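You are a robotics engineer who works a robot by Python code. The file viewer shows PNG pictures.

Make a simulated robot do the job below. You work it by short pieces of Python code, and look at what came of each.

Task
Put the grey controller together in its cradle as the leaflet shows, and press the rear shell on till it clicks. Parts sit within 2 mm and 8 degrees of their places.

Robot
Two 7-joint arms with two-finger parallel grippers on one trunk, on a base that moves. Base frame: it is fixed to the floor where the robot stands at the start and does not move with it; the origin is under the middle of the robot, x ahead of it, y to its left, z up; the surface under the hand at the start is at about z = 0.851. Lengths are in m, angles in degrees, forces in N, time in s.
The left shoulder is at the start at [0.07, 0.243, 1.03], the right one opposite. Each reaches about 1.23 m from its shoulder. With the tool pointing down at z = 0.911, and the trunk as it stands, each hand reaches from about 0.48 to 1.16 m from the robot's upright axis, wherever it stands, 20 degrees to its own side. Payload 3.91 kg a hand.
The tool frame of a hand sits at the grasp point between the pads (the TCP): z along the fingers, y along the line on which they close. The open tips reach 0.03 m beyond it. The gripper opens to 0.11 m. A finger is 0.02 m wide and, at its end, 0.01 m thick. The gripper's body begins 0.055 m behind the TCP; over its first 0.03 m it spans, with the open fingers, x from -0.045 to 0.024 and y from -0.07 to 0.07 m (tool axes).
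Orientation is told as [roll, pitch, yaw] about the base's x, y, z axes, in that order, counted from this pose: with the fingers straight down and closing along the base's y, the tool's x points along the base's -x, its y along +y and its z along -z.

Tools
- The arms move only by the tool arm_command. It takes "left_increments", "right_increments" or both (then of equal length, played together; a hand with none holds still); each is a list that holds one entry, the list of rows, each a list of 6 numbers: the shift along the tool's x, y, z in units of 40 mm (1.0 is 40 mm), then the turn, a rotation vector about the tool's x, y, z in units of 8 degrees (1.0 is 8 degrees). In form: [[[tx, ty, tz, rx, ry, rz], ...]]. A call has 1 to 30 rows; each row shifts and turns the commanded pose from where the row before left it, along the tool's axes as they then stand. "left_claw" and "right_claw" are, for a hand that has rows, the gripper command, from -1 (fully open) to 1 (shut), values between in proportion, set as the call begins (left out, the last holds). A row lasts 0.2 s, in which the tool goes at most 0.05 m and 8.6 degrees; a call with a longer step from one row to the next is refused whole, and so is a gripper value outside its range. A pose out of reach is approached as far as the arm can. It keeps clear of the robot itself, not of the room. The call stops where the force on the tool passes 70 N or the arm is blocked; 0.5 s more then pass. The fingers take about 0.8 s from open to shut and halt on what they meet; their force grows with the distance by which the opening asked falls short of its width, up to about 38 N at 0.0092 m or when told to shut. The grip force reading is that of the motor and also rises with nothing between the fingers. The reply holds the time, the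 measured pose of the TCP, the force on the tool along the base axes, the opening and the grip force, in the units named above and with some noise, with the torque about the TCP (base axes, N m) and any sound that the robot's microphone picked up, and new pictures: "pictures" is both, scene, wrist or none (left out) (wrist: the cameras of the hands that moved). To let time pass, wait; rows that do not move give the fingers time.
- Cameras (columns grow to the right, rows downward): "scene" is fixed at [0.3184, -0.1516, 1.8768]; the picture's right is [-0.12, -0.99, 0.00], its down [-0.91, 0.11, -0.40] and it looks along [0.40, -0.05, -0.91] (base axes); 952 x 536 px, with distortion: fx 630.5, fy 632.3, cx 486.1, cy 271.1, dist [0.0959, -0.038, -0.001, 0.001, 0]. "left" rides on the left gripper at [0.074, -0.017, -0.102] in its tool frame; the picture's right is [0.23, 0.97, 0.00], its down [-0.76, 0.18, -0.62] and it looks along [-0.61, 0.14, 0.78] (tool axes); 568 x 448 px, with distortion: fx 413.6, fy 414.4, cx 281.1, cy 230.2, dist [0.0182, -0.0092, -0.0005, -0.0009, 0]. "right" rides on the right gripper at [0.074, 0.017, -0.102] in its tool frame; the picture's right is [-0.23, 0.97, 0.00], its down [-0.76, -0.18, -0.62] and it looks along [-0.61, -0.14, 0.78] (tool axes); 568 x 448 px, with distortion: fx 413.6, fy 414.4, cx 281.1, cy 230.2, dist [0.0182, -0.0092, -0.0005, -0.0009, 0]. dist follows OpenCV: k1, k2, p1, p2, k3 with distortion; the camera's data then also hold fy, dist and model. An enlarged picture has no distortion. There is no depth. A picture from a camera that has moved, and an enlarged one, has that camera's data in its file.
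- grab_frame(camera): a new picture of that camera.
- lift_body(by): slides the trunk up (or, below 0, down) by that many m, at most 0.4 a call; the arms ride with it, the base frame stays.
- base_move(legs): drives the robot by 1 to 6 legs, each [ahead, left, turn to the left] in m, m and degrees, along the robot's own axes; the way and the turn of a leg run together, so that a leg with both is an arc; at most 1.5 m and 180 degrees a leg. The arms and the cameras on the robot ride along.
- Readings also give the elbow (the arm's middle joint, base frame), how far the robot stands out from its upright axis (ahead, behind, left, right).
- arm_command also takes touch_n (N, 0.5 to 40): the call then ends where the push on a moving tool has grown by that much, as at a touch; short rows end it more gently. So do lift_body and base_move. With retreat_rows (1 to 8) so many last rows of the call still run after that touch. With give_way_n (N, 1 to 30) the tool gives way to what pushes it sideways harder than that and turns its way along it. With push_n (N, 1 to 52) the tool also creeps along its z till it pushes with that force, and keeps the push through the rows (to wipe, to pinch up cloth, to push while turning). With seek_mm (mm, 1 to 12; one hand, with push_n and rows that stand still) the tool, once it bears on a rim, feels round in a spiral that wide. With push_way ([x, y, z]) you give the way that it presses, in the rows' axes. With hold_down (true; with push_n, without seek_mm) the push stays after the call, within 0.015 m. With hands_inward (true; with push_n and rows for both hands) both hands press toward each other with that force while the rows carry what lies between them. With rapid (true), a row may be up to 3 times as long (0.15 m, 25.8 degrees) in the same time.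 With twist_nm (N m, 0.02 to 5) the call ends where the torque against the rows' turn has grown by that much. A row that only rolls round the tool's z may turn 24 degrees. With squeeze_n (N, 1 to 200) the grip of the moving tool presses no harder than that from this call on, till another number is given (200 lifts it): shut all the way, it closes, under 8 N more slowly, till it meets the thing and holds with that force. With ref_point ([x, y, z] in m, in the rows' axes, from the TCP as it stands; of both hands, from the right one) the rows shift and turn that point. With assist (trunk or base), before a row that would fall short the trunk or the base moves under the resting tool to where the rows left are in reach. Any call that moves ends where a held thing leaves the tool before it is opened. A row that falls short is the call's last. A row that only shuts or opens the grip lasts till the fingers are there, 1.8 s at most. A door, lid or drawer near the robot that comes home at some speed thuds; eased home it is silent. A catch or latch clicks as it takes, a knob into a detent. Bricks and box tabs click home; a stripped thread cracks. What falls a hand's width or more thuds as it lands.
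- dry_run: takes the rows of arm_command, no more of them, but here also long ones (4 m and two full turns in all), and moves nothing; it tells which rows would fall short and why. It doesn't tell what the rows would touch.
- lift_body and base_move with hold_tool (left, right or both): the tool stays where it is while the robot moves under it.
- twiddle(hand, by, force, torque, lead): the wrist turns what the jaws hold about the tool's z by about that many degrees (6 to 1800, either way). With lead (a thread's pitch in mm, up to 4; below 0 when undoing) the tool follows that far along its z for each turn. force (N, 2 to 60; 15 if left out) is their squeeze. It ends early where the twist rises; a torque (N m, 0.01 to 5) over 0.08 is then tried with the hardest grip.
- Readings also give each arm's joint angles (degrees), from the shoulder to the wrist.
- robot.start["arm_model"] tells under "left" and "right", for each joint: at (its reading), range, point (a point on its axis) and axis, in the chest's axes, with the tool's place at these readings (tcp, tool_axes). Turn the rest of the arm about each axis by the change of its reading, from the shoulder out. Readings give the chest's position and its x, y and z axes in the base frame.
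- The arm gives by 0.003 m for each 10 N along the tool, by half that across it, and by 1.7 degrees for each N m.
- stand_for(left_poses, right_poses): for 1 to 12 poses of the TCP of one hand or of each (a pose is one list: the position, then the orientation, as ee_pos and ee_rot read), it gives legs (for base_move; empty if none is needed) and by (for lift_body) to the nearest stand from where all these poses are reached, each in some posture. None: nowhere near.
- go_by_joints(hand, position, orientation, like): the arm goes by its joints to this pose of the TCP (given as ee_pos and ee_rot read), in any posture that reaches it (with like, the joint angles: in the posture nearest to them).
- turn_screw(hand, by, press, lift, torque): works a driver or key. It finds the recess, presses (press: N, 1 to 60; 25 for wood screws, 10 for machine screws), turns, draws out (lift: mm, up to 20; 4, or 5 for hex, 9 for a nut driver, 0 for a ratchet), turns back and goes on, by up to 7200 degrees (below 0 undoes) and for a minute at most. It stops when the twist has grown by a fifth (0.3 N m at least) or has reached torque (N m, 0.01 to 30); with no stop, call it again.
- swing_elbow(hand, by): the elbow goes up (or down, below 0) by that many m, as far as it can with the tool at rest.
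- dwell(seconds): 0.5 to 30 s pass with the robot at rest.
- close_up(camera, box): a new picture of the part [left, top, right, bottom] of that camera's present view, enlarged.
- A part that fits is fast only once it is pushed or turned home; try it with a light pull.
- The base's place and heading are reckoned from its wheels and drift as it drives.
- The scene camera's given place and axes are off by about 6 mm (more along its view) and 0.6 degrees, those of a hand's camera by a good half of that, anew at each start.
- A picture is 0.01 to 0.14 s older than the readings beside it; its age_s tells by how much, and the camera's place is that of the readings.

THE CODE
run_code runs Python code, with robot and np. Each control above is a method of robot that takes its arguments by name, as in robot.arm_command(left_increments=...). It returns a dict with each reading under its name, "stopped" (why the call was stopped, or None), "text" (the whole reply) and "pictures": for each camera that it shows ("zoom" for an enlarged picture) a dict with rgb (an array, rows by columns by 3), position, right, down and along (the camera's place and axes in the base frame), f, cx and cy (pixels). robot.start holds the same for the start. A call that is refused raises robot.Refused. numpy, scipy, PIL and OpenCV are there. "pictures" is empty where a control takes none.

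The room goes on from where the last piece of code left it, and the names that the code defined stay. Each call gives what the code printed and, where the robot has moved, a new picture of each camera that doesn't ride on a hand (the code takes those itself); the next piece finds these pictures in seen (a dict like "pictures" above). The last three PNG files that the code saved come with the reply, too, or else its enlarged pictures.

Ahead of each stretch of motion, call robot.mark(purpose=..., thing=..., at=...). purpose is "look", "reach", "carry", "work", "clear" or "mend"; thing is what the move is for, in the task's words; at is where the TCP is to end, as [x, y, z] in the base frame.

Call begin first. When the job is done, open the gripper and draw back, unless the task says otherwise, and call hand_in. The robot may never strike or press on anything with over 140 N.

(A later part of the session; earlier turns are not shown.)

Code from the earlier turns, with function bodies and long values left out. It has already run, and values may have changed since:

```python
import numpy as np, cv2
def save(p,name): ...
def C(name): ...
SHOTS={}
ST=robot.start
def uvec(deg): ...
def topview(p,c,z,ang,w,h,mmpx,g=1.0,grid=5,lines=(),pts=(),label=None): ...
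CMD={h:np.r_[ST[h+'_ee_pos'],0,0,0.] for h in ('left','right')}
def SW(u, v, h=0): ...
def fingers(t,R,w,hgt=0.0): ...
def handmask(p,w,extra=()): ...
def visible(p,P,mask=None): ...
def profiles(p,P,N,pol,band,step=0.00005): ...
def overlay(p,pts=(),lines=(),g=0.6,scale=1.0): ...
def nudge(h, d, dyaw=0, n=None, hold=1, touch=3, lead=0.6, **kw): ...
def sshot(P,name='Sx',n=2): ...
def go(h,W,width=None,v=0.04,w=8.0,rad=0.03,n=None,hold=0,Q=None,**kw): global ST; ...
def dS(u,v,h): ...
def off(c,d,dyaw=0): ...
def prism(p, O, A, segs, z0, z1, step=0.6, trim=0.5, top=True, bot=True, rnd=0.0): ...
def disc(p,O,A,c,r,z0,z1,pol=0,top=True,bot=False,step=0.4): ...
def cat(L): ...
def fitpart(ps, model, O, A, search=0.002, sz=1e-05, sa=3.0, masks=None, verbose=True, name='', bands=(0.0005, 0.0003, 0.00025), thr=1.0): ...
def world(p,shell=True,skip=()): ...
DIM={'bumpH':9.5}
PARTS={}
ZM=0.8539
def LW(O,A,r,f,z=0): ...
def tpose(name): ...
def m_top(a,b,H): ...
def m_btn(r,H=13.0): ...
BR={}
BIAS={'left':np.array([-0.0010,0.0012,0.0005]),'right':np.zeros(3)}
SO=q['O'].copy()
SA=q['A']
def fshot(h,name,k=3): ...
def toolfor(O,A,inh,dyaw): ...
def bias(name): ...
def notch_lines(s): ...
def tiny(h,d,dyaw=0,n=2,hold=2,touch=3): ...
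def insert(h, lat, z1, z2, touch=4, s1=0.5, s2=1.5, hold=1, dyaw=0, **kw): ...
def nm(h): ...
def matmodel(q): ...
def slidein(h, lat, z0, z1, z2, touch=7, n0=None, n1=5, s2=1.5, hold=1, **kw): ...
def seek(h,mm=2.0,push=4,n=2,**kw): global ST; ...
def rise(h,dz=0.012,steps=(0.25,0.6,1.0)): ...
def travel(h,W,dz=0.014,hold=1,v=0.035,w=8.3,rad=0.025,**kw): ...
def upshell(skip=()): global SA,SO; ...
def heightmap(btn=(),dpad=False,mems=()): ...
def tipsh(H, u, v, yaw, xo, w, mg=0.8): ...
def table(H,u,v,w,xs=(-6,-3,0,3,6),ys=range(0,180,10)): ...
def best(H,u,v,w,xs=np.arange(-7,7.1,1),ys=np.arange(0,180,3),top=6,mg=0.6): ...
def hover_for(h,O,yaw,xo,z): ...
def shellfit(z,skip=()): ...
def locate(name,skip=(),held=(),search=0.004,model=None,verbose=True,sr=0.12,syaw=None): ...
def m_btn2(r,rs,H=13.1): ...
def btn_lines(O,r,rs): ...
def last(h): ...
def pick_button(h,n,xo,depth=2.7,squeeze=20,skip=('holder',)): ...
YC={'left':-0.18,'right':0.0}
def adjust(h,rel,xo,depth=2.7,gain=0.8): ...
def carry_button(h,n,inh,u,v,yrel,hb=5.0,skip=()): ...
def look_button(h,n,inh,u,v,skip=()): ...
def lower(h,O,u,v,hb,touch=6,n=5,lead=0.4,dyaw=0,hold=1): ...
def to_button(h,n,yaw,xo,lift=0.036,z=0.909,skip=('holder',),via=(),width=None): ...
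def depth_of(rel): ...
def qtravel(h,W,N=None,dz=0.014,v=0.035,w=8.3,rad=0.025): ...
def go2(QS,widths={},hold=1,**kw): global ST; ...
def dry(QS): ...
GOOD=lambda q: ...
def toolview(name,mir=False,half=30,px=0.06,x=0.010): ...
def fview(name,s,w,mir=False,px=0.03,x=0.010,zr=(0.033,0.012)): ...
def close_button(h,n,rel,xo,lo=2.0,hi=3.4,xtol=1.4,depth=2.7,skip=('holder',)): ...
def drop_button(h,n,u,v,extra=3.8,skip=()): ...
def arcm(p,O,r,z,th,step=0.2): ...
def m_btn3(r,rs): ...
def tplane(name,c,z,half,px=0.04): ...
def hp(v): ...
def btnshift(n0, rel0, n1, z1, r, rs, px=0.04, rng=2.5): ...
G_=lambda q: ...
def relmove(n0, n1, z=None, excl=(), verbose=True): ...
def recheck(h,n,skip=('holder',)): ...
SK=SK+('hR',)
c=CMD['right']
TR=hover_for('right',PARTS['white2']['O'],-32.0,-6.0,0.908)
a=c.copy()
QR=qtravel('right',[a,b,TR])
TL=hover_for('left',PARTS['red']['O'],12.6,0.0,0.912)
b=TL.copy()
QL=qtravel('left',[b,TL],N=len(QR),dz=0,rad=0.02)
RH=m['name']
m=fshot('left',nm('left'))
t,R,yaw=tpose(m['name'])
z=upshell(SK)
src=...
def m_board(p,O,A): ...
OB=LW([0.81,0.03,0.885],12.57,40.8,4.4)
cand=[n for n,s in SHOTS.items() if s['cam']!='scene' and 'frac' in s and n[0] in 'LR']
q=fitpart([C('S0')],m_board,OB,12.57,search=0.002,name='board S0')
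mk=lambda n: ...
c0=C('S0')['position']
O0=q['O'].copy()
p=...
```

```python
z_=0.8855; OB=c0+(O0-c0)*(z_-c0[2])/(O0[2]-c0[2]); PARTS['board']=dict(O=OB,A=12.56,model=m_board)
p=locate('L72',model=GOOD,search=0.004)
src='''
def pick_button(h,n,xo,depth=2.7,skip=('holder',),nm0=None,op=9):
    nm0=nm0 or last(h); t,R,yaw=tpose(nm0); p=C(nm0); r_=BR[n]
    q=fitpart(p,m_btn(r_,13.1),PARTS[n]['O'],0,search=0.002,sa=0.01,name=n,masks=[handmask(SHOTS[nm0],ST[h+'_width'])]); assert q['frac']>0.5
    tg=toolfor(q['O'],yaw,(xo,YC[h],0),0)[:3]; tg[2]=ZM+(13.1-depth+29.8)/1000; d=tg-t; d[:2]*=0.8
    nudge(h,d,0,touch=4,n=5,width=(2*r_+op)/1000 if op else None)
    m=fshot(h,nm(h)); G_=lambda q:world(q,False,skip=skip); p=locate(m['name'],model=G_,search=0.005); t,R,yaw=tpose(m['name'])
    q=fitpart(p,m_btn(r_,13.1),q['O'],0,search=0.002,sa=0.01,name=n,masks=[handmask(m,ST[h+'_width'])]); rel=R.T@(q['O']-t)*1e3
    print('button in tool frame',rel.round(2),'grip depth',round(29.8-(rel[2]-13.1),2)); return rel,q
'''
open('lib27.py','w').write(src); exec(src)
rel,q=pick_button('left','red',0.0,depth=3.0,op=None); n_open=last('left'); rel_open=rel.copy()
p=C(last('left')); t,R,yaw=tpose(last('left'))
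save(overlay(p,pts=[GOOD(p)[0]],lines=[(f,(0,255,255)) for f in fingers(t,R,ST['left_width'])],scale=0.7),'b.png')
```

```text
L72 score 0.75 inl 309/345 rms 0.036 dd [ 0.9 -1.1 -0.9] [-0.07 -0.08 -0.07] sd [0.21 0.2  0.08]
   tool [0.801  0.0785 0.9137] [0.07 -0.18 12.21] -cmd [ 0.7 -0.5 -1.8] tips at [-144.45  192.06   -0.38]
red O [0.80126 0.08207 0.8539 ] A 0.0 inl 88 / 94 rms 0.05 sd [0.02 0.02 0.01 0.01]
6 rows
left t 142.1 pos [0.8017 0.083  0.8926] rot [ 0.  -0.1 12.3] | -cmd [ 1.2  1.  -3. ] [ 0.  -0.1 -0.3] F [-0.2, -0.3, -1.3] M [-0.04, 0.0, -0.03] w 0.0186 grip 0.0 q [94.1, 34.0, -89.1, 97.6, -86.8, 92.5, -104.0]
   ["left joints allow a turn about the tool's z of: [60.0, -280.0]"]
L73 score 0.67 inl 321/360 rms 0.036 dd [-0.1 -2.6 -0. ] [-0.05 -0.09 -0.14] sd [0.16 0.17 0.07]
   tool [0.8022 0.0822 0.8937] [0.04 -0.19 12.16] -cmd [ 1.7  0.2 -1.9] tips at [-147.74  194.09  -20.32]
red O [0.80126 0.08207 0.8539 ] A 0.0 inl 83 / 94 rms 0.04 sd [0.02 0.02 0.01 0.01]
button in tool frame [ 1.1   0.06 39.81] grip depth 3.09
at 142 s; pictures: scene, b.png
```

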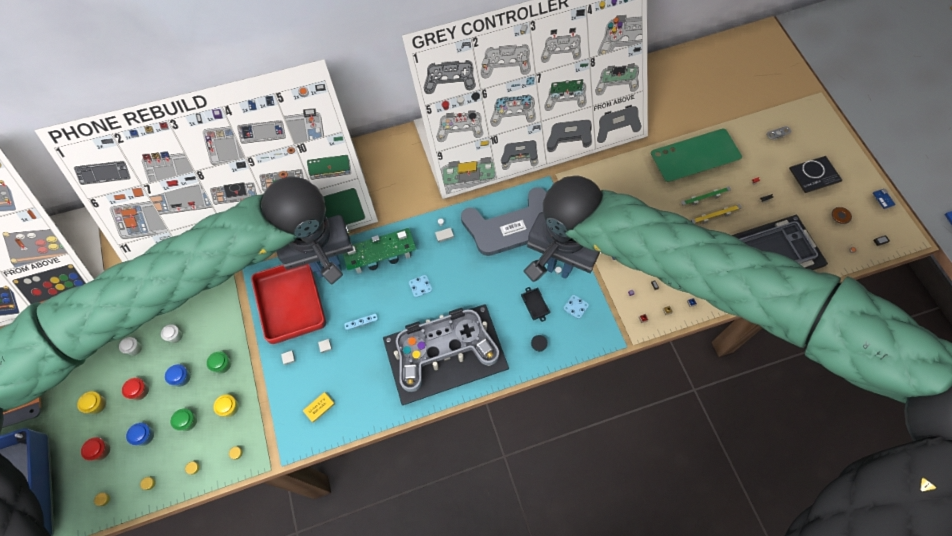

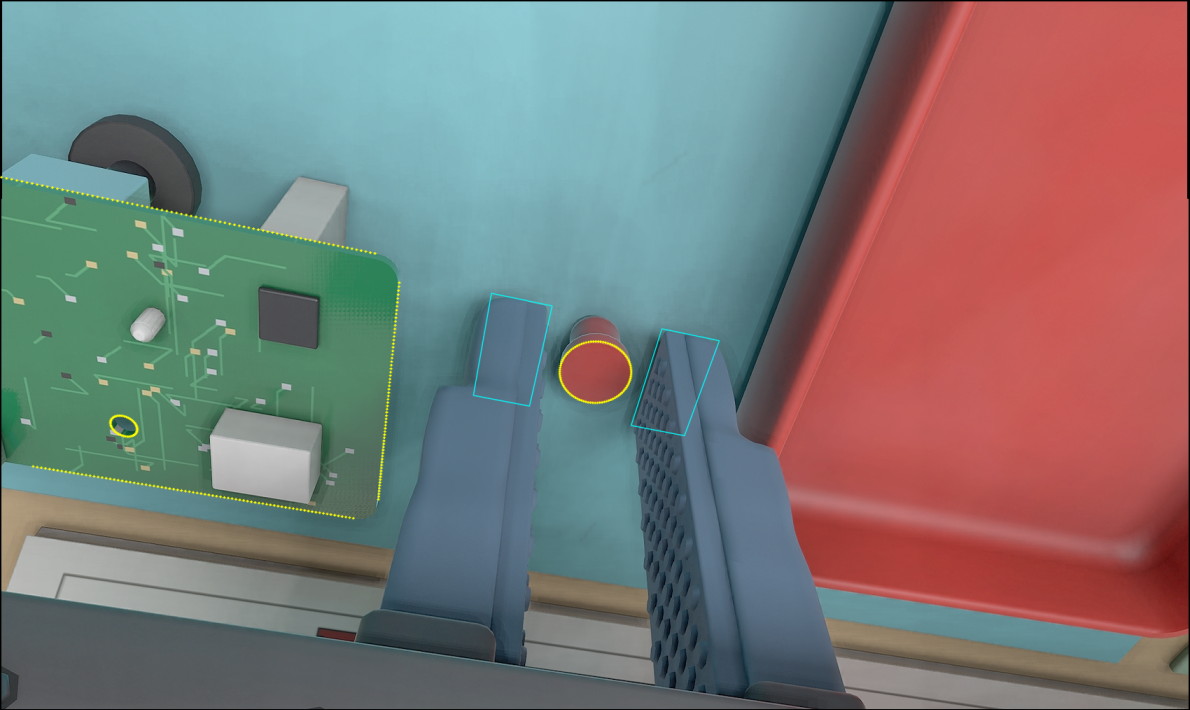

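```python
INH,im0=close_button('left','red',rel,0.0,xtol=2)
bs,sc=btnshift(n_open,rel_open,last('left'),INH[2],6,4.5); print(INH,bs,sc)
assert abs(bs[0]-INH[0])<0.4 and 2<depth_of(INH)<3.8
INH=np.array([(INH[0]+bs[0])/2,(INH[1]+bs[1])/2,INH[2]]); BIAS['left']=np.array([0.002,0.001,-0.002])
O,yaw,im=carry_button('left','red',INH,0,12,0,hb=7,skip=SK)
save(np.hstack([im0,im]),'a.png')
```

```text
left t 143.2 pos [0.802  0.0834 0.8925] rot [-0.2 -0.2 12.3] | -cmd [ 1.5  1.4 -3.1] [-0.2 -0.2 -0.3] F [0.3, 0.4, 0.1] M [-0.05, -0.06, -0.02] w 0.0107 grip 27.3 q [94.0, 34.1, -89.0, 97.6, -86.8, 92.2, -104.1]
   ["left joints allow a turn about the tool's z of: [60.0, -280.0]"]
relmove 104 / 118 shift [ 0.39  0.58 -0.06] rot [-0.4  -0.21 12.18]
red O [0.8018  0.08235 0.8539 ] A 0.0 inl 40 / 41 rms 0.065 sd [0.03 0.06 0.01 0.01]
button in tool frame [ 1.03  0.04 39.75] grip depth 3.15
width short by 1.3
[ 1.02892327 -0.1        39.74713762] [ 1.08052597 -0.20423015 39.74713762] 0.8932434
13 rows
left t 146.6 pos [ 0.6587 -0.1041  0.9276] rot [-0.2 -0.2 12.3] | -cmd [ 2.9 -1.9 -5.4] [-0.2 -0.2 -0.3] F [-0.7, 0.3, 0.3] M [0.03, -0.03, -0.03] w 0.0108 grip 27.5 q [97.0, 20.4, -87.5, 107.4, -83.0, 92.3, -80.5]
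   ["left joints allow a turn about the tool's z of: [90.0, -290.0]"]
L75 score 0.70 inl 972/1095 rms 0.056 dd [-0.  -1.4 -0.3] [ 0.07  0.01 -0.01] sd [0.09 0.08 0.02]
   tool [ 0.6573 -0.1037  0.9281] [-0.24 -0.10 12.24] -cmd [ 1.4 -1.5 -4.9] tips at [ 2.11 11.95 14.08]
   part at [ 2.3  10.92  4.13] yaw-SA -0.39
at 147 s; pictures: scene, a.png
```

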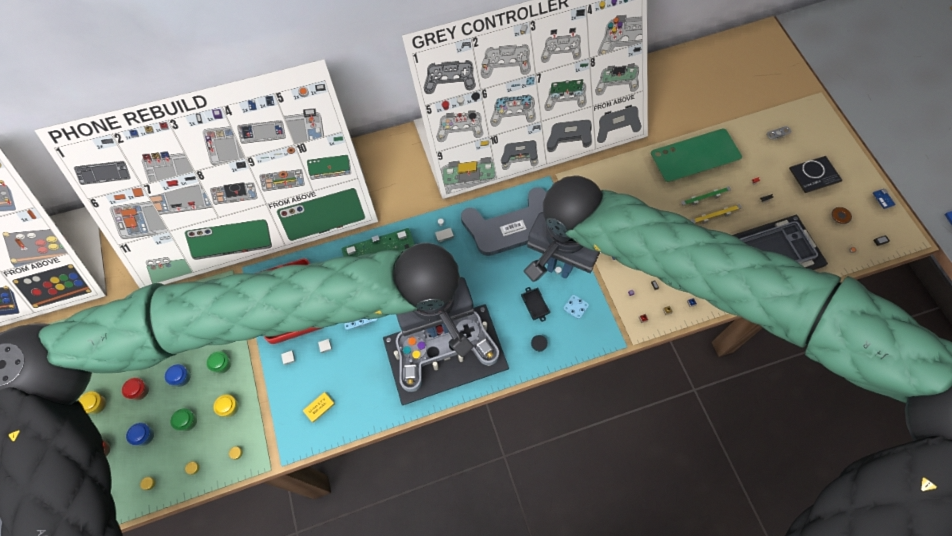

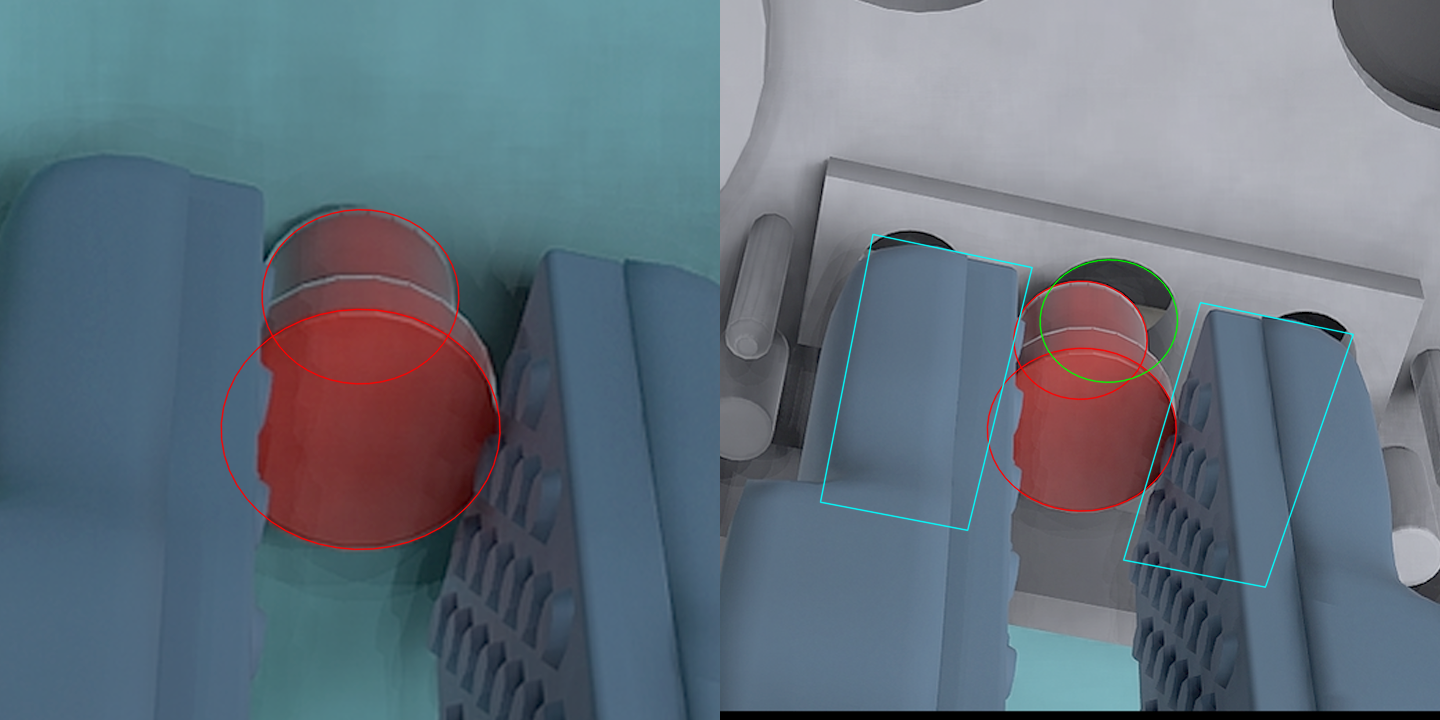

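```python
lower('left',O,0.7,11.6,0.8,n=4)
O,yaw,im=look_button('left','red',INH,0,12,SK); save(im,'a.png')
```

```text
5 rows
left t 147.7 pos [ 0.6592 -0.0983  0.926 ] rot [-0.2 -0.2 12.3] | -cmd [ 3.   2.2 -3.6] [-0.2 -0.2 -0.3] F [-0.2, 0.1, 0.0] M [0.01, -0.02, -0.03] w 0.0108 grip 27.2 q [96.9, 20.8, -87.6, 107.5, -83.1, 92.3, -80.7]
   ["left joints allow a turn about the tool's z of: [90.0, -290.0]"]
L76 score 0.57 inl 995/1116 rms 0.057 dd [ 1.  -2.1 -1.9] [ 0.03 -0.03 -0.01] sd [0.08 0.08 0.02]
   tool [ 0.6582 -0.1     0.9271] [-0.24 -0.08 12.24] -cmd [ 2.   0.6 -2.5] tips at [-1.35 13.68 13.09]
   part at [-1.16 12.64  3.14] yaw-SA -0.39
at 148 s; pictures: scene, a.png
```

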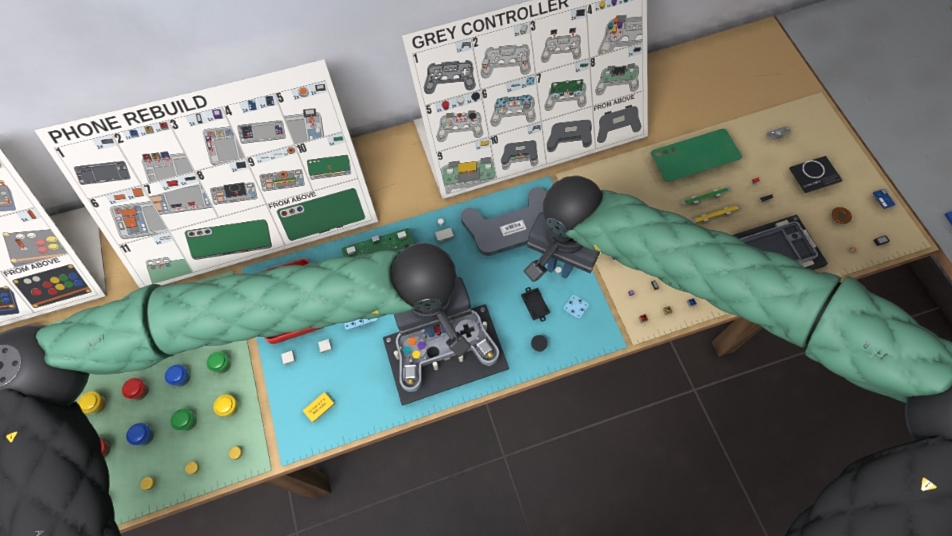

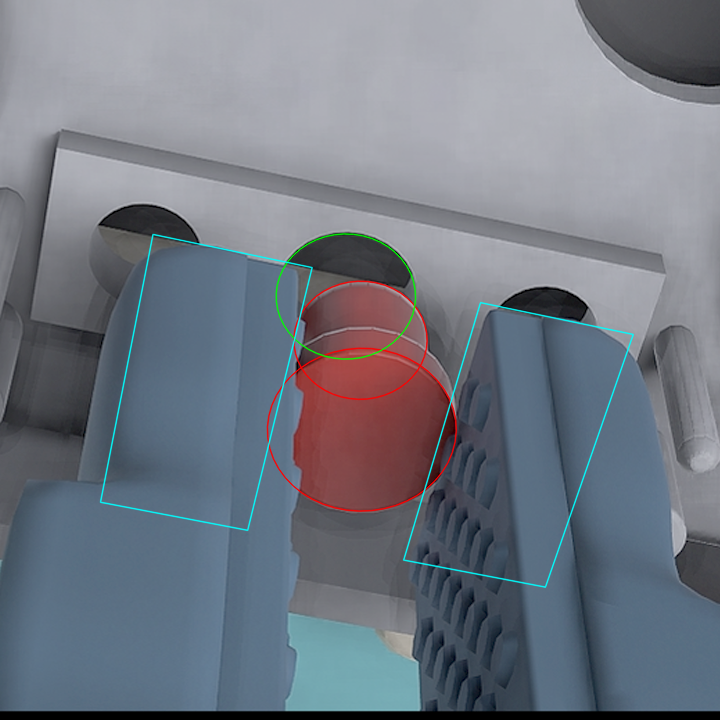

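```python
d=dS(0.55,-0.3,0)*1e3
c=CMD['left'].copy(); go('left',None,Q=[off(c,np.r_[d[:2]*f,-z_]/1000) for f,z_ in ((.4,.5),(.75,1.2),(1,1.9),(1,2.4))],hold=1,touch_n=6)
O,yaw,im=look_button('left','red',INH,0,12,SK); save(im,'a.png')
```

```text
5 rows
left t 148.9 pos [ 0.658  -0.0991  0.9237] rot [-0.2 -0.2 12.3] | -cmd [ 2.   2.  -3.5] [-0.2 -0.2 -0.3] F [0.7, 0.5, 0.6] M [0.04, 0.03, 0.0] w 0.0108 grip 27.8 q [96.7, 20.8, -87.7, 107.7, -83.3, 92.1, -80.6]
   ["left joints allow a turn about the tool's z of: [90.0, -290.0]"]
L77 score 0.64 inl 962/1089 rms 0.056 dd [ 1.4 -0.8 -1.4] [ 0.07  0.02 -0.01] sd [0.08 0.08 0.02]
   tool [ 0.6574 -0.1002  0.9238] [-0.25 -0.08 12.24] -cmd [ 1.4  1.  -3.4] tips at [-1.29 12.82  9.81]
   part at [-1.1  11.78 -0.14] yaw-SA -0.38
at 149 s; pictures: scene, a.png
```

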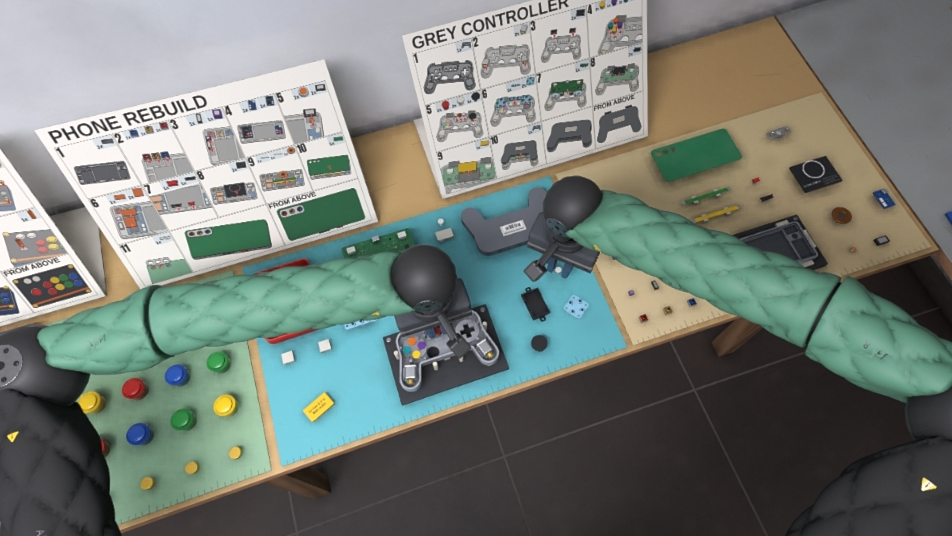

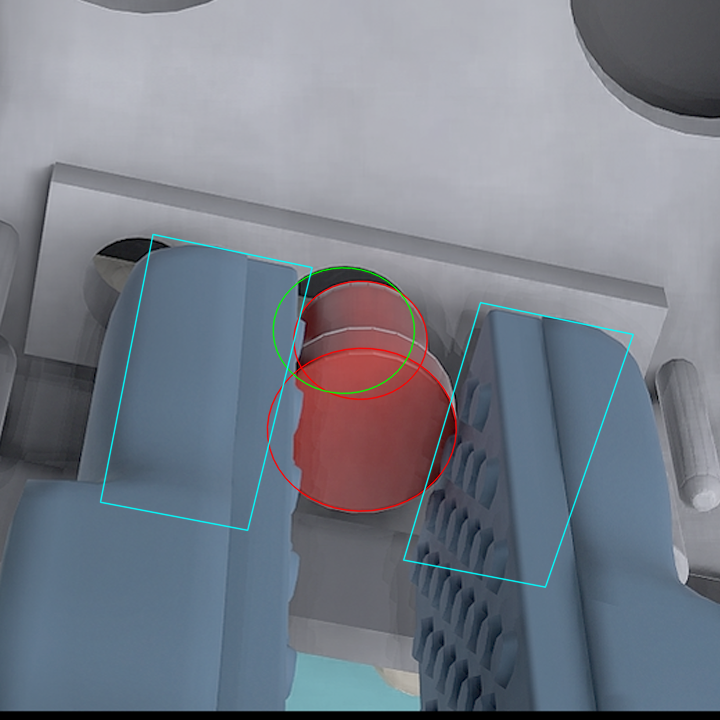

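```python
d=dS(0.8,0.15,0)*1e3
slidein('left',d,0.2,0.9,3.0,touch=7,n0=1,n1=3,s2=1.0)
O,yaw,im=look_button('left','red',INH,0,12,SK); save(im,'a.png')
```

```text
8 rows
left t 150.8 pos [ 0.6602 -0.101   0.9198] rot [-0.2 -0.1 12.3] | -cmd [ 3.9  0.9 -3.3] [-0.2 -0.1 -0.3] F [-0.2, -0.6, 0.4] M [-0.03, 0.04, 0.04] w 0.0108 grip 28.4 q [96.5, 20.8, -87.8, 107.5, -83.5, 92.0, -80.7]
   ["left joints allow a turn about the tool's z of: [90.0, -290.0]"]
L78 score 0.72 inl 935/1058 rms 0.057 dd [ 0.2 -1.6 -0.3] [ 0.02 -0.05 -0.03] sd [0.09 0.08 0.02]
   tool [ 0.6584 -0.1008  0.9209] [-0.27 -0.02 12.17] -cmd [ 2.1  1.  -2.3] tips at [-0.42 13.61  6.82]
   part at [-0.23 12.56 -3.12] yaw-SA -0.45
at 151 s; pictures: scene, a.png
```

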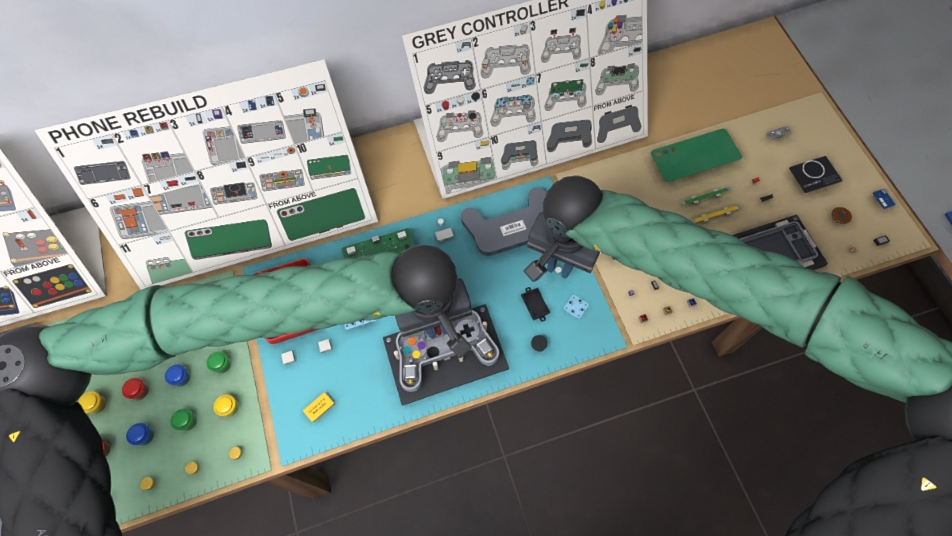

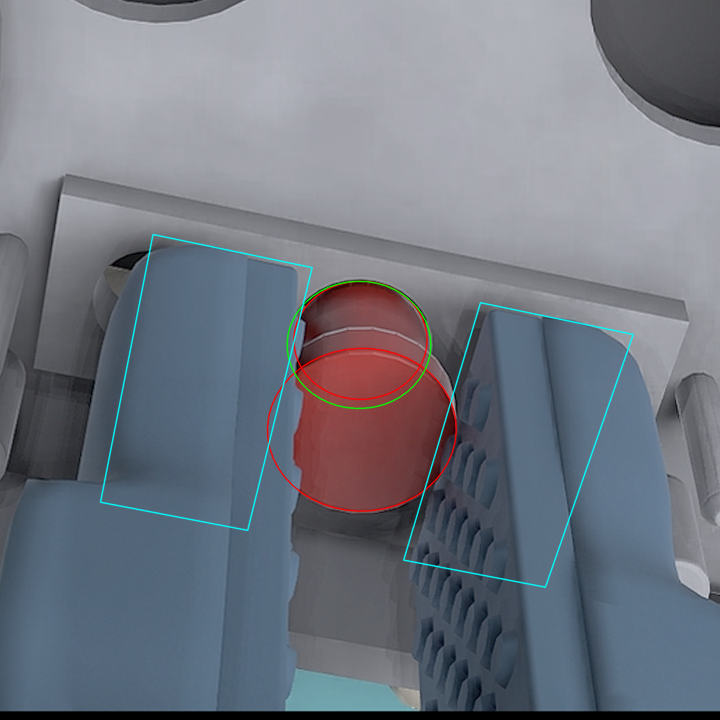

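```python
im=drop_button('left','red',0,12,extra=3.6,skip=SK+('sM',)); SK=SK+('sM',)
robot.mark(purpose='reach',thing='white button',at=[0.750,-0.317,0.894])
m=fshot('right',nm('right')); locate(m['name'],model=GOOD,search=0.006)
rel,q=pick_button('right','white2',-6.0,depth=3.3,op=8); n_open=last('right'); rel_open=rel.copy()
p=C(last('right')); t,R,yaw=tpose(last('right'))
save(im,'a.png'); save(overlay(p,pts=[GOOD(p)[0]],lines=[(f,(0,255,255)) for f in fingers(t,R,ST['right_width'])],scale=0.6),'b.png')
```

```text
left t 151.7 pos [ 0.6606 -0.1014  0.9198] rot [-0.1 -0.1 12.3] | -cmd [ 4.3  0.5 -3.3] [-0.1 -0.1 -0.3] F [-0.4, 0.1, 0.4] M [0.02, -0.02, 0.01] w 0.0147 grip 0.0 q [96.5, 20.7, -87.8, 107.4, -83.5, 92.0, -80.7]
   ["left joints allow a turn about the tool's z of: [90.0, -290.0]"]
L79 score 0.69 inl 931/1047 rms 0.057 dd [ 0.  -1.5 -0.3] [ 0.03 -0.05  0.01] sd [0.09 0.08 0.02]
   tool [ 0.6588 -0.1013  0.9208] [-0.19 0.00 12.21] -cmd [ 2.5  0.6 -2.3] tips at [ 0.05 13.91  6.78]
red O [ 0.65744 -0.10142  0.8865 ] A 0.0 inl 68 / 84 rms 0.042 sd [0.2  0.1  0.38 0.01]
top at [-0.21 12.57  2.27]
R80 score 0.56 inl 298/298 rms 0.043 dd [-1.3  1.3 -0.5] [ 0.07 -0.03 -0.03] sd [0.26 0.29 0.12]
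   tool [ 0.749  -0.3187  0.9088] [0.07 -0.09 -31.75] -cmd [-4.6 -1.   2.8] tips at [231.85  54.45  -5.19]
white2 O [ 0.75535 -0.32036  0.8539 ] A 0.0 inl 58 / 58 rms 0.018 sd [0.02 0.02 0.01 0.01]
6 rows
right t 153.1 pos [ 0.7511 -0.3156  0.8929] rot [  0.    0.  -31.8] | -cmd [-3.6  0.7  2.2] [0.  0.  0.2] F [0.4, -1.7, 0.1] M [0.02, 0.05, -0.01] w 0.0184 grip 0.1 q [-53.8, 130.4, 48.6, 107.4, -71.8, 72.1, -101.5]
   ["right joints allow a turn about the tool's z of: [280.0, -70.0]"]
R81 score 0.51 inl 305/324 rms 0.045 dd [-2.   0.3 -1.3] [ 0.06 -0.04  0.03] sd [0.23 0.26 0.09]
   tool [ 0.7506 -0.3161  0.8936] [0.17 0.02 -31.72] -cmd [-4.1  0.2  2.9] tips at [229.56  56.56 -20.44]
white2 O [ 0.75535 -0.32036  0.8539 ] A 0.0 inl 84 / 84 rms 0.025 sd [0.02 0.02 0.01 0.01]
button in tool frame [-6.33 -1.22 39.69] grip depth 3.21
at 153 s; pictures: scene, a.png, b.png
```

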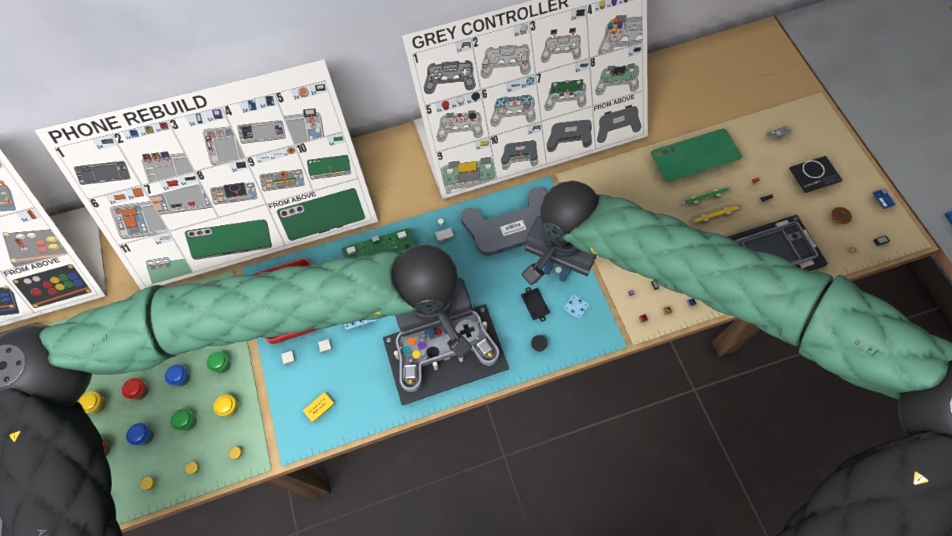

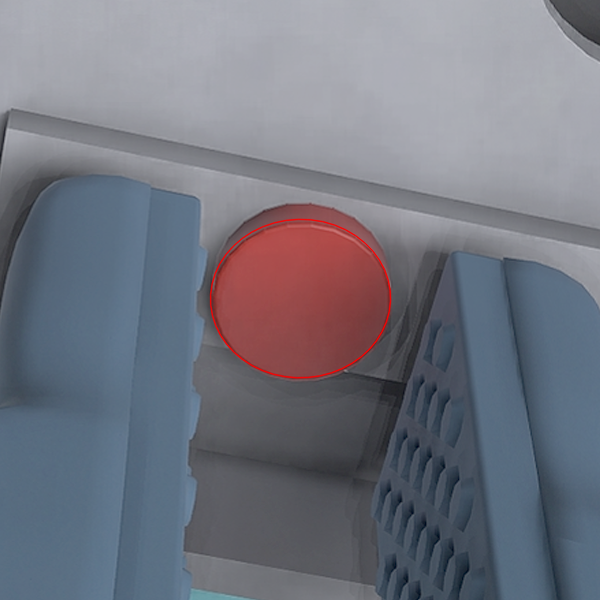

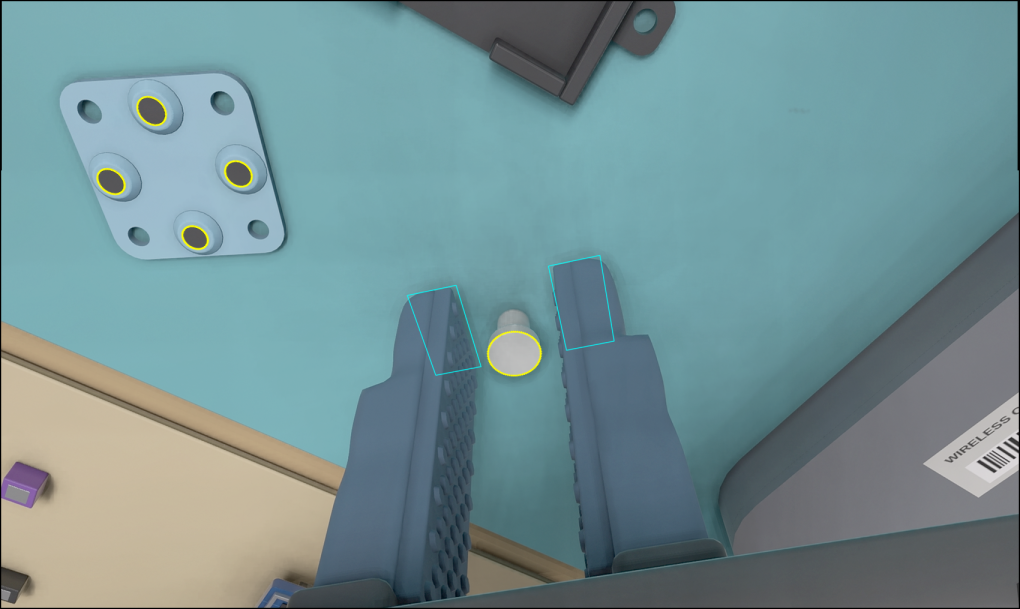

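```python
adjust('right',rel,-6.0,depth=3.2,gain=0.5); rel,q=recheck('right','white2'); n_open=last('right'); rel_open=rel.copy()
INH,im0=close_button('right','white2',rel,-6.0,depth=3.2,hi=4.3,xtol=1.3)
bs,sc=btnshift(n_open,rel_open,last('right'),INH[2],5.4,3.5); print(INH,bs,sc); save(im0,'a.png')
```

```text
2 rows
right t 153.7 pos [ 0.7507 -0.3158  0.8928] rot [  0.    0.  -31.8] | -cmd [-3.8  1.1  2.1] [0.  0.  0.2] F [-0.2, -0.4, 0.3] M [0.02, 0.0, -0.02] w 0.0184 grip 0.0 q [-53.8, 130.3, 48.6, 107.4, -71.8, 72.2, -101.6]
   ["right joints allow a turn about the tool's z of: [280.0, -70.0]"]
relmove 62 / 64 shift [ 0.2  -0.79  0.1 ] rot [  0.17   0.   -31.75]
white2 O [ 0.75534 -0.32039  0.8539 ] A 0.0 inl 84 / 84 rms 0.025 sd [0.02 0.02 0.01 0.01]
button in tool frame [-5.75 -0.69 39.79] grip depth 3.11
right t 154.7 pos [ 0.7522 -0.3168  0.8928] rot [  0.1   0.3 -32.3] | -cmd [-2.3  0.1  2.1] [ 0.1  0.3 -0.3] F [0.1, 1.1, -0.6] M [0.0, 0.03, 0.01] w 0.0094 grip 30.2 q [-53.8, 130.4, 48.5, 107.2, -71.6, 72.1, -101.3]
   ["right joints allow a turn about the tool's z of: [280.0, -70.0]"]
relmove 68 / 70 shift [ 0.51  0.15 -0.53] rot [  0.24   0.22 -32.23]
white2 O [ 0.7563  -0.31998  0.8539 ] A 0.0 inl 31 / 31 rms 0.054 sd [0.05 0.07 0.01 0.01]
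button in tool frame [-6.14 -0.23 39.25] grip depth 3.65
width short by 1.4
[-6.14032449 -0.2        39.24596849] [-6.08589082  0.44827336 39.24596849] 0.8523482
at 155 s; pictures: scene, a.png
```

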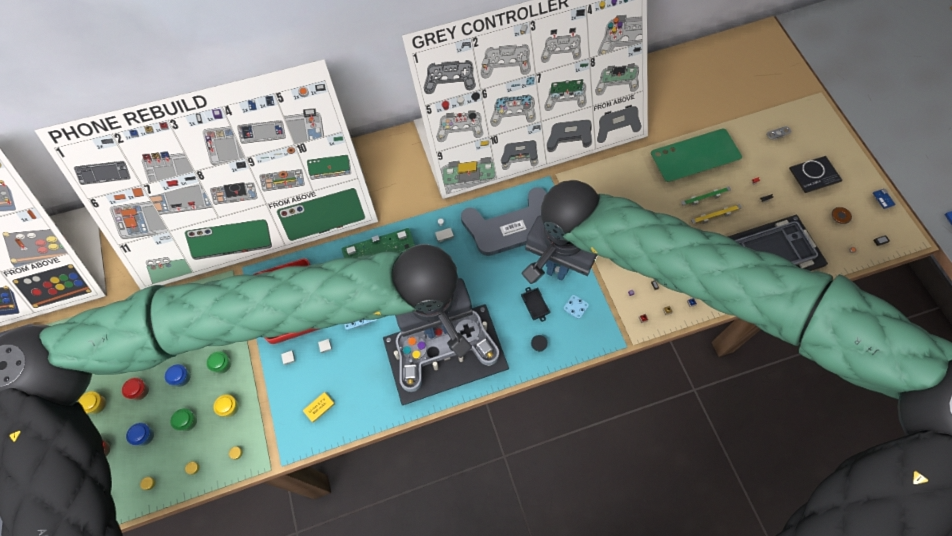

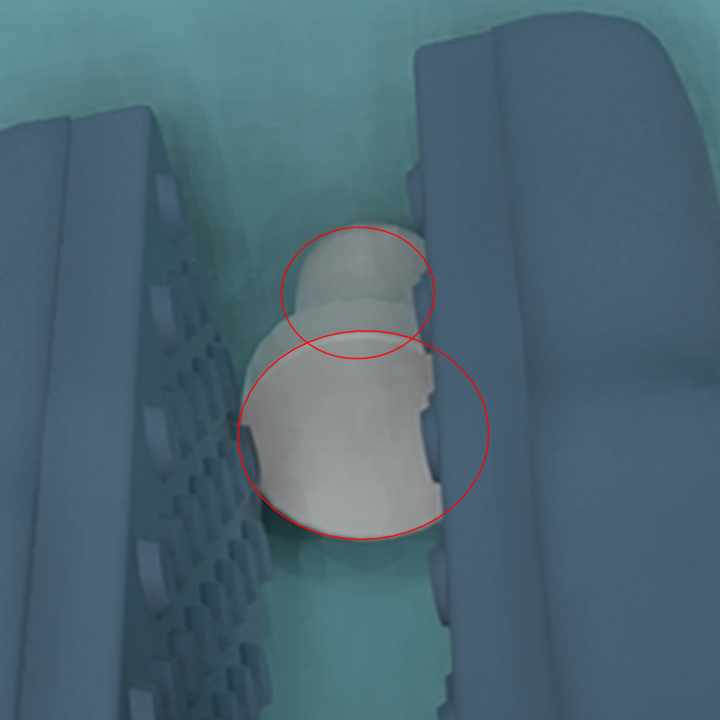

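```python
INH_R=np.array([-6.05,0.45,39.25]); biasR=bias(last('right')); PARTS.pop('white2',None)
b3=PARTS['block3']; P,N,_=b3['model'](C('S0'),b3['O'],b3['A']); w1=PARTS['white1']['O']
loc=np.c_[(P-w1)@uvec(12.57-90),(P-w1)@uvec(12.57),P[:,2]-ZM]*1e3; print(loc.min(0),loc.max(0),b3['A'])
z=sshot(w1+[0,0,0.005],'Sy'); save(topview(z,w1,ZM+0.008,12.57,120,90,0.12,g=0.8,grid=10,pts=[P]),'a.png')
```

```text
[-16.29114118 -34.01841274   7.99968575] [ 13.71218635 -16.01264973   7.99968575] 12.581627371503046
at 155 s; pictures: a.png
```

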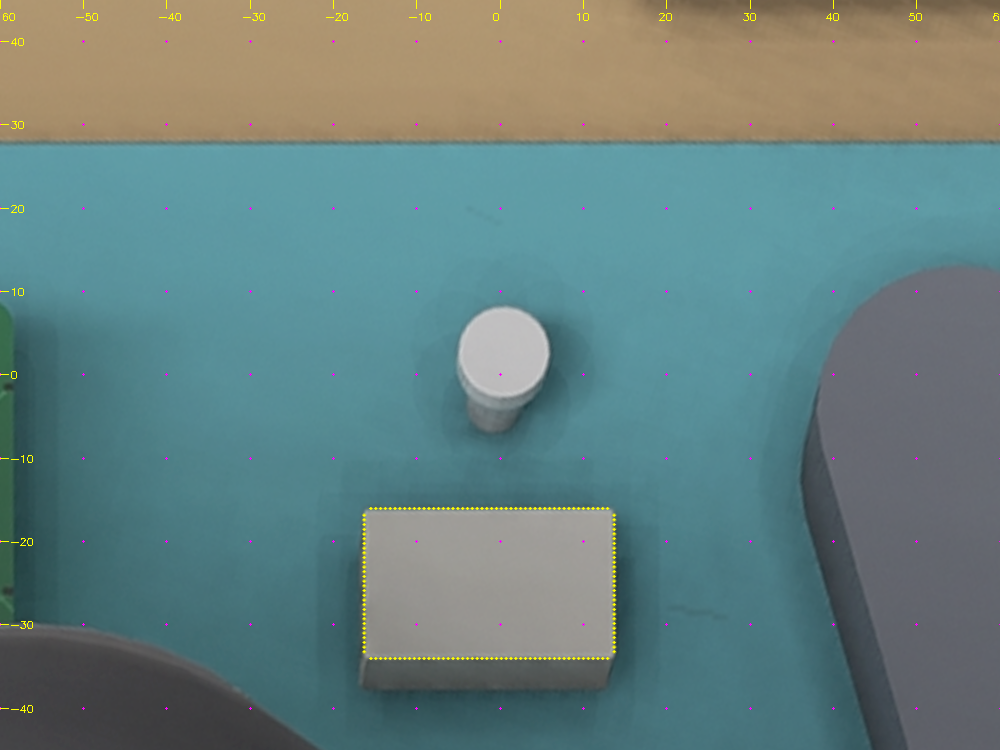

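```python
n_R=last('right')
m=to_button('left','white1',12.6,-6.0,z=0.912); LH=m['name']
p=C(LH); save(overlay(p,pts=[GOOD(p)[0]],scale=0.6),'b.png')
z=upshell(SK)
src='''
def carry_button(h,n,inh,u,v,yrel,hb=7.0,skip=(),b0=None):
    c=CMD[h]; T=toolfor(SW(u,v,hb),SA+yrel,inh,0); T[:3]-=BIAS[h] if b0 is None else b0
    top=T[2]+0.018; PARTS.pop(n,None)
    robot.mark(purpose='carry',thing=n.rstrip('12')+' button to its hole',at=[float(T[0]),float(T[1]),float(T[2]-0.008)])
    a=c.copy(); a[2]=top; a[:2]+=(T-c)[:2]*0.12; a[5]+=(T-c)[5]*0.15; b=T.copy(); b[2]=top
    go(h,[off(c,[0,0,0.012]),a,b,T],v=0.028,rad=0.02,hold=1)
    return look_button(h,n,inh,u,v,skip)
'''
open('lib28.py','w').write(src); exec(src)
INH=INH_R
O,yaw,im=carry_button('right','white2',INH,14,12,-47,hb=9,skip=SK,b0=np.array([-0.0036,-0.0003,0.0027]))
save(im,'a.png')
```

```text
13 rows
left t 157.5 pos [ 0.8689 -0.1236  0.9097] rot [-0.1  0.2 12.2] | -cmd [ 1.2  0.  -4.3] [-0.1  0.2 -0.4] F [0.0, 0.4, 0.0] M [-0.01, 0.0, 0.02] w 0.0147 grip 0.0 q [95.5, 11.2, -89.3, 74.9, -85.6, 92.6, -103.9]
   ["left joints allow a turn about the tool's z of: [60.0, -280.0]"]
L84 score 0.67 inl 404/452 rms 0.050 dd [-0.3 -2.1  0. ] [ 0.07 -0.05 -0.01] sd [0.16 0.16 0.07]
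   tool [ 0.8691 -0.1235  0.9113] [-0.17 -0.08 12.19] -cmd [ 1.5  0.2 -2.7] tips at [ 67.67 214.38  -2.75]
shell O [ 0.64523 -0.10437  0.88423] A 12.66 inl 1810 / 1937 rms 0.037 sd [0.01 0.01 0.01 0.01]
shell moved [0.01 0.01 0.  ] 0.03
13 rows
right t 160.4 pos [ 0.6565 -0.1124  0.9307] rot [  0.3   0.  -34.3] | -cmd [-1.9 -0.3  0.9] [0.3 0.  0. ] F [-0.5, -0.1, 0.5] M [0.01, 0.01, -0.01] w 0.0094 grip 29.6 q [-51.2, 144.3, 54.8, 118.4, -66.6, 67.7, -77.2]
   ["right joints allow a turn about the tool's z of: [250.0, -90.0]"]
R85 score 0.73 inl 846/885 rms 0.047 dd [-1.1  1.6 -0.9] [ 0.02  0.02 -0.02] sd [0.1  0.11 0.04]
   tool [ 0.6566 -0.1126  0.9315] [0.28 0.14 -34.29] -cmd [-1.8 -0.5  1.8] tips at [10.34  9.34 17.52]
   part at [14.41 13.82  8.06] yaw-SA -46.95
at 160 s; pictures: scene, b.png, a.png
```

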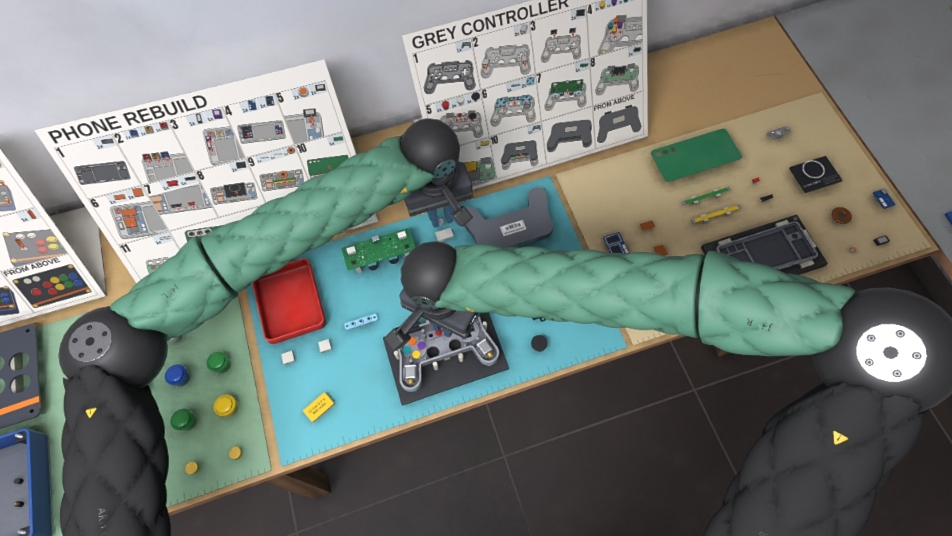

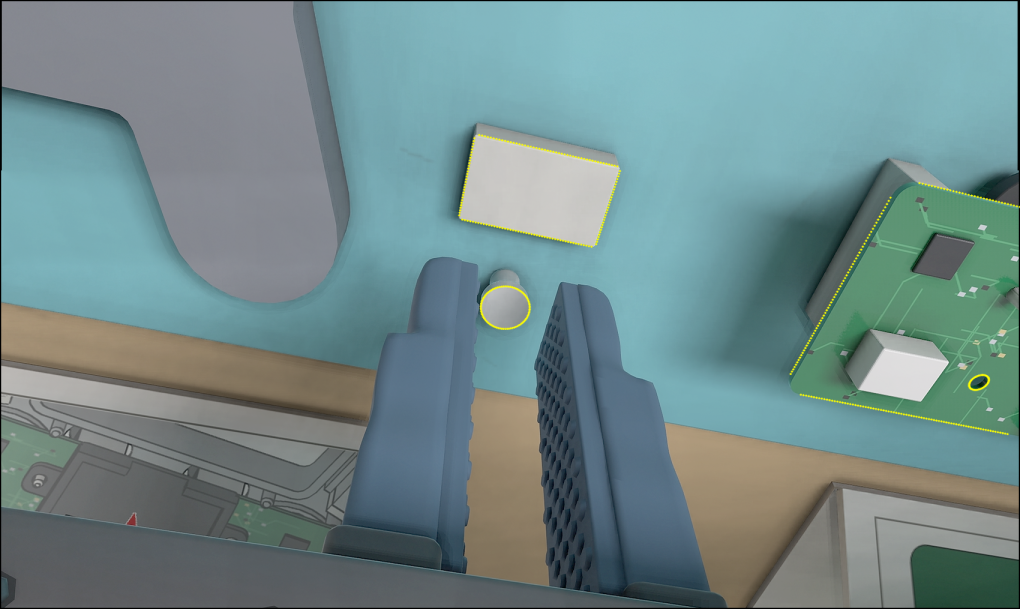

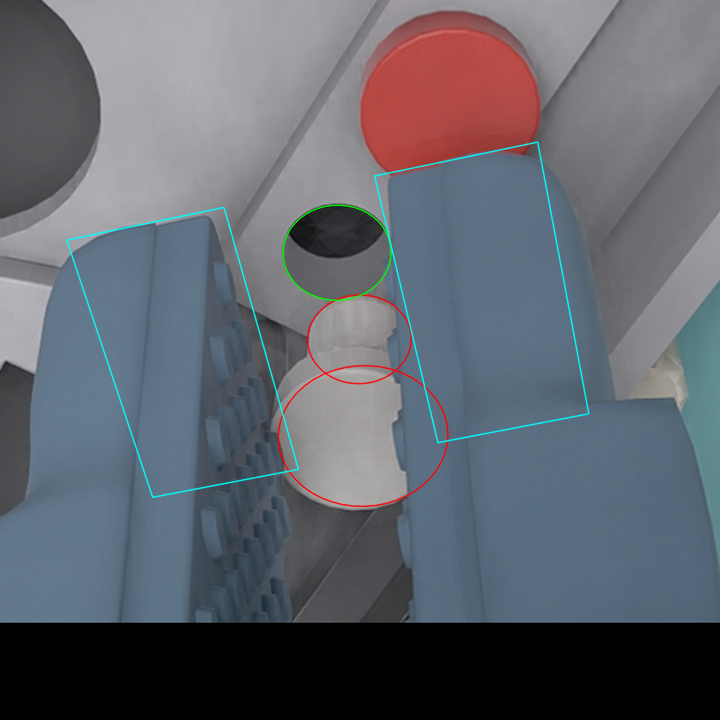

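```python
lower('right',O,14.3,12.6,0.9)
O,yaw,im=look_button('right','white2',INH,14,12,SK); save(im,'a.png')
```

```text
6 rows
right t 161.7 pos [ 0.6552 -0.1102  0.9255] rot [  0.3   0.  -34.3] | -cmd [-1.9  2.   2.9] [0.3 0.  0. ] F [-0.3, 0.9, 0.7] M [0.03, 0.02, 0.0] w 0.0094 grip 29.2 q [-51.3, 144.4, 54.6, 118.7, -67.0, 67.2, -76.9]
   ["right joints allow a turn about the tool's z of: [250.0, -90.0]"]
R86 score 0.74 inl 726/829 rms 0.048 dd [-0.6  1.1 -0.7] [ 0.08 -0.01 -0.04] sd [0.11 0.12 0.04]
   tool [ 0.6548 -0.1119  0.9265] [0.28 0.12 -34.28] -cmd [-2.4  0.3  3.8] tips at [ 9.32  7.73 12.43]
   part at [13.38 12.2   2.97] yaw-SA -46.94
at 162 s; pictures: scene, a.png
```

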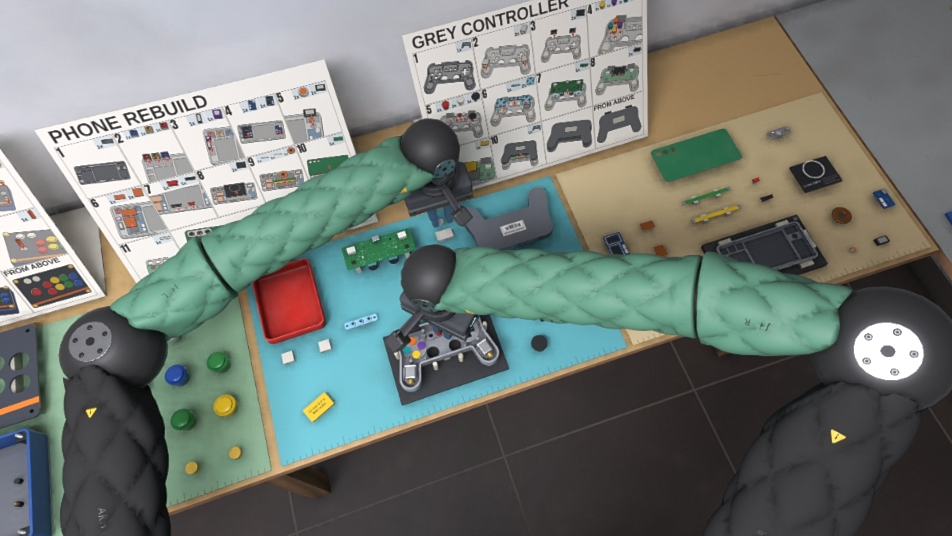

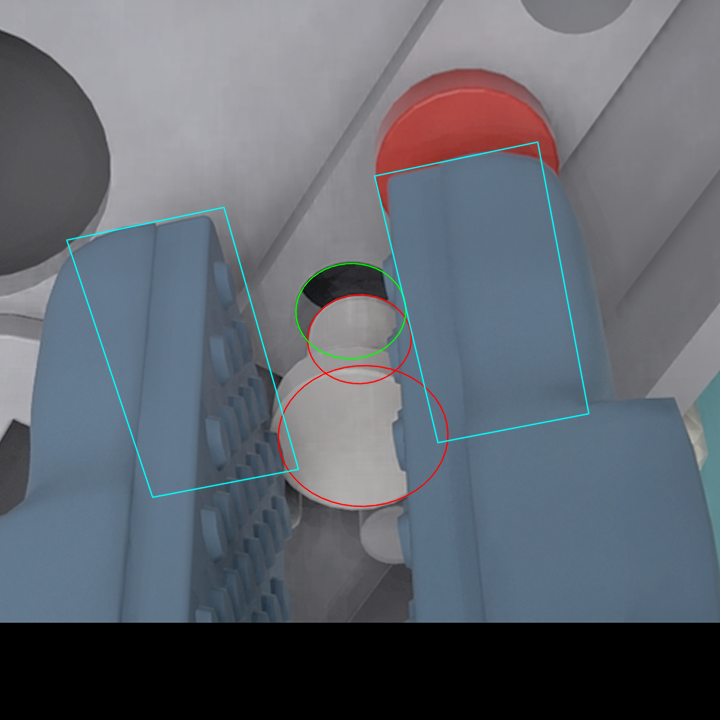

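```python
src='''
def glide(h,du,dv,z1,z2,n1=3,s2=1.0,touch=6,hold=1,dyaw=0,**kw):
    d=dS(du,dv,0)*1e3; c=CMD[h].copy(); n2=int(np.ceil(z2/s2))
    Q=[off(c,np.r_[d[:2]*(i+1)/n1,-z1*(i+1)/n1]/1000,dyaw*(i+1)/n1) for i in range(n1)]+[off(c,np.r_[d[:2],-z1-z2*(i+1)/n2]/1000,dyaw) for i in range(n2)]
    return go(h,None,Q=Q,hold=hold,touch_n=touch,**kw)
'''
open('lib29.py','w').write(src); exec(src)
glide('right',0.45,0.0,2.6,3.4)
O,yaw,im=look_button('right','white2',INH,14,12,SK); save(im,'a.png')
```

```text
8 rows
right t 163.7 pos [ 0.6543 -0.1121  0.9169] rot [  0.3   0.  -34.3] | -cmd [-2.9  0.6  0.3] [0.3 0.  0. ] F [0.3, -0.2, 0.2] M [-0.03, -0.02, 0.03] w 0.0094 grip 29.7 q [-51.7, 144.5, 54.1, 118.9, -67.6, 66.5, -76.7]
   ["right joints allow a turn about the tool's z of: [250.0, -100.0]"]
R87 score 0.73 inl 716/782 rms 0.048 dd [-0.2  1.6 -0.1] [ 0.15 -0.09  0.15] sd [0.1  0.13 0.04]
   tool [ 0.6549 -0.1127  0.9189] [0.32 0.12 -34.11] -cmd [-2.4  0.   2.3] tips at [10.03  7.65  4.87]
   part at [14.08 12.15 -4.59] yaw-SA -46.77
at 164 s; pictures: scene, a.png
```

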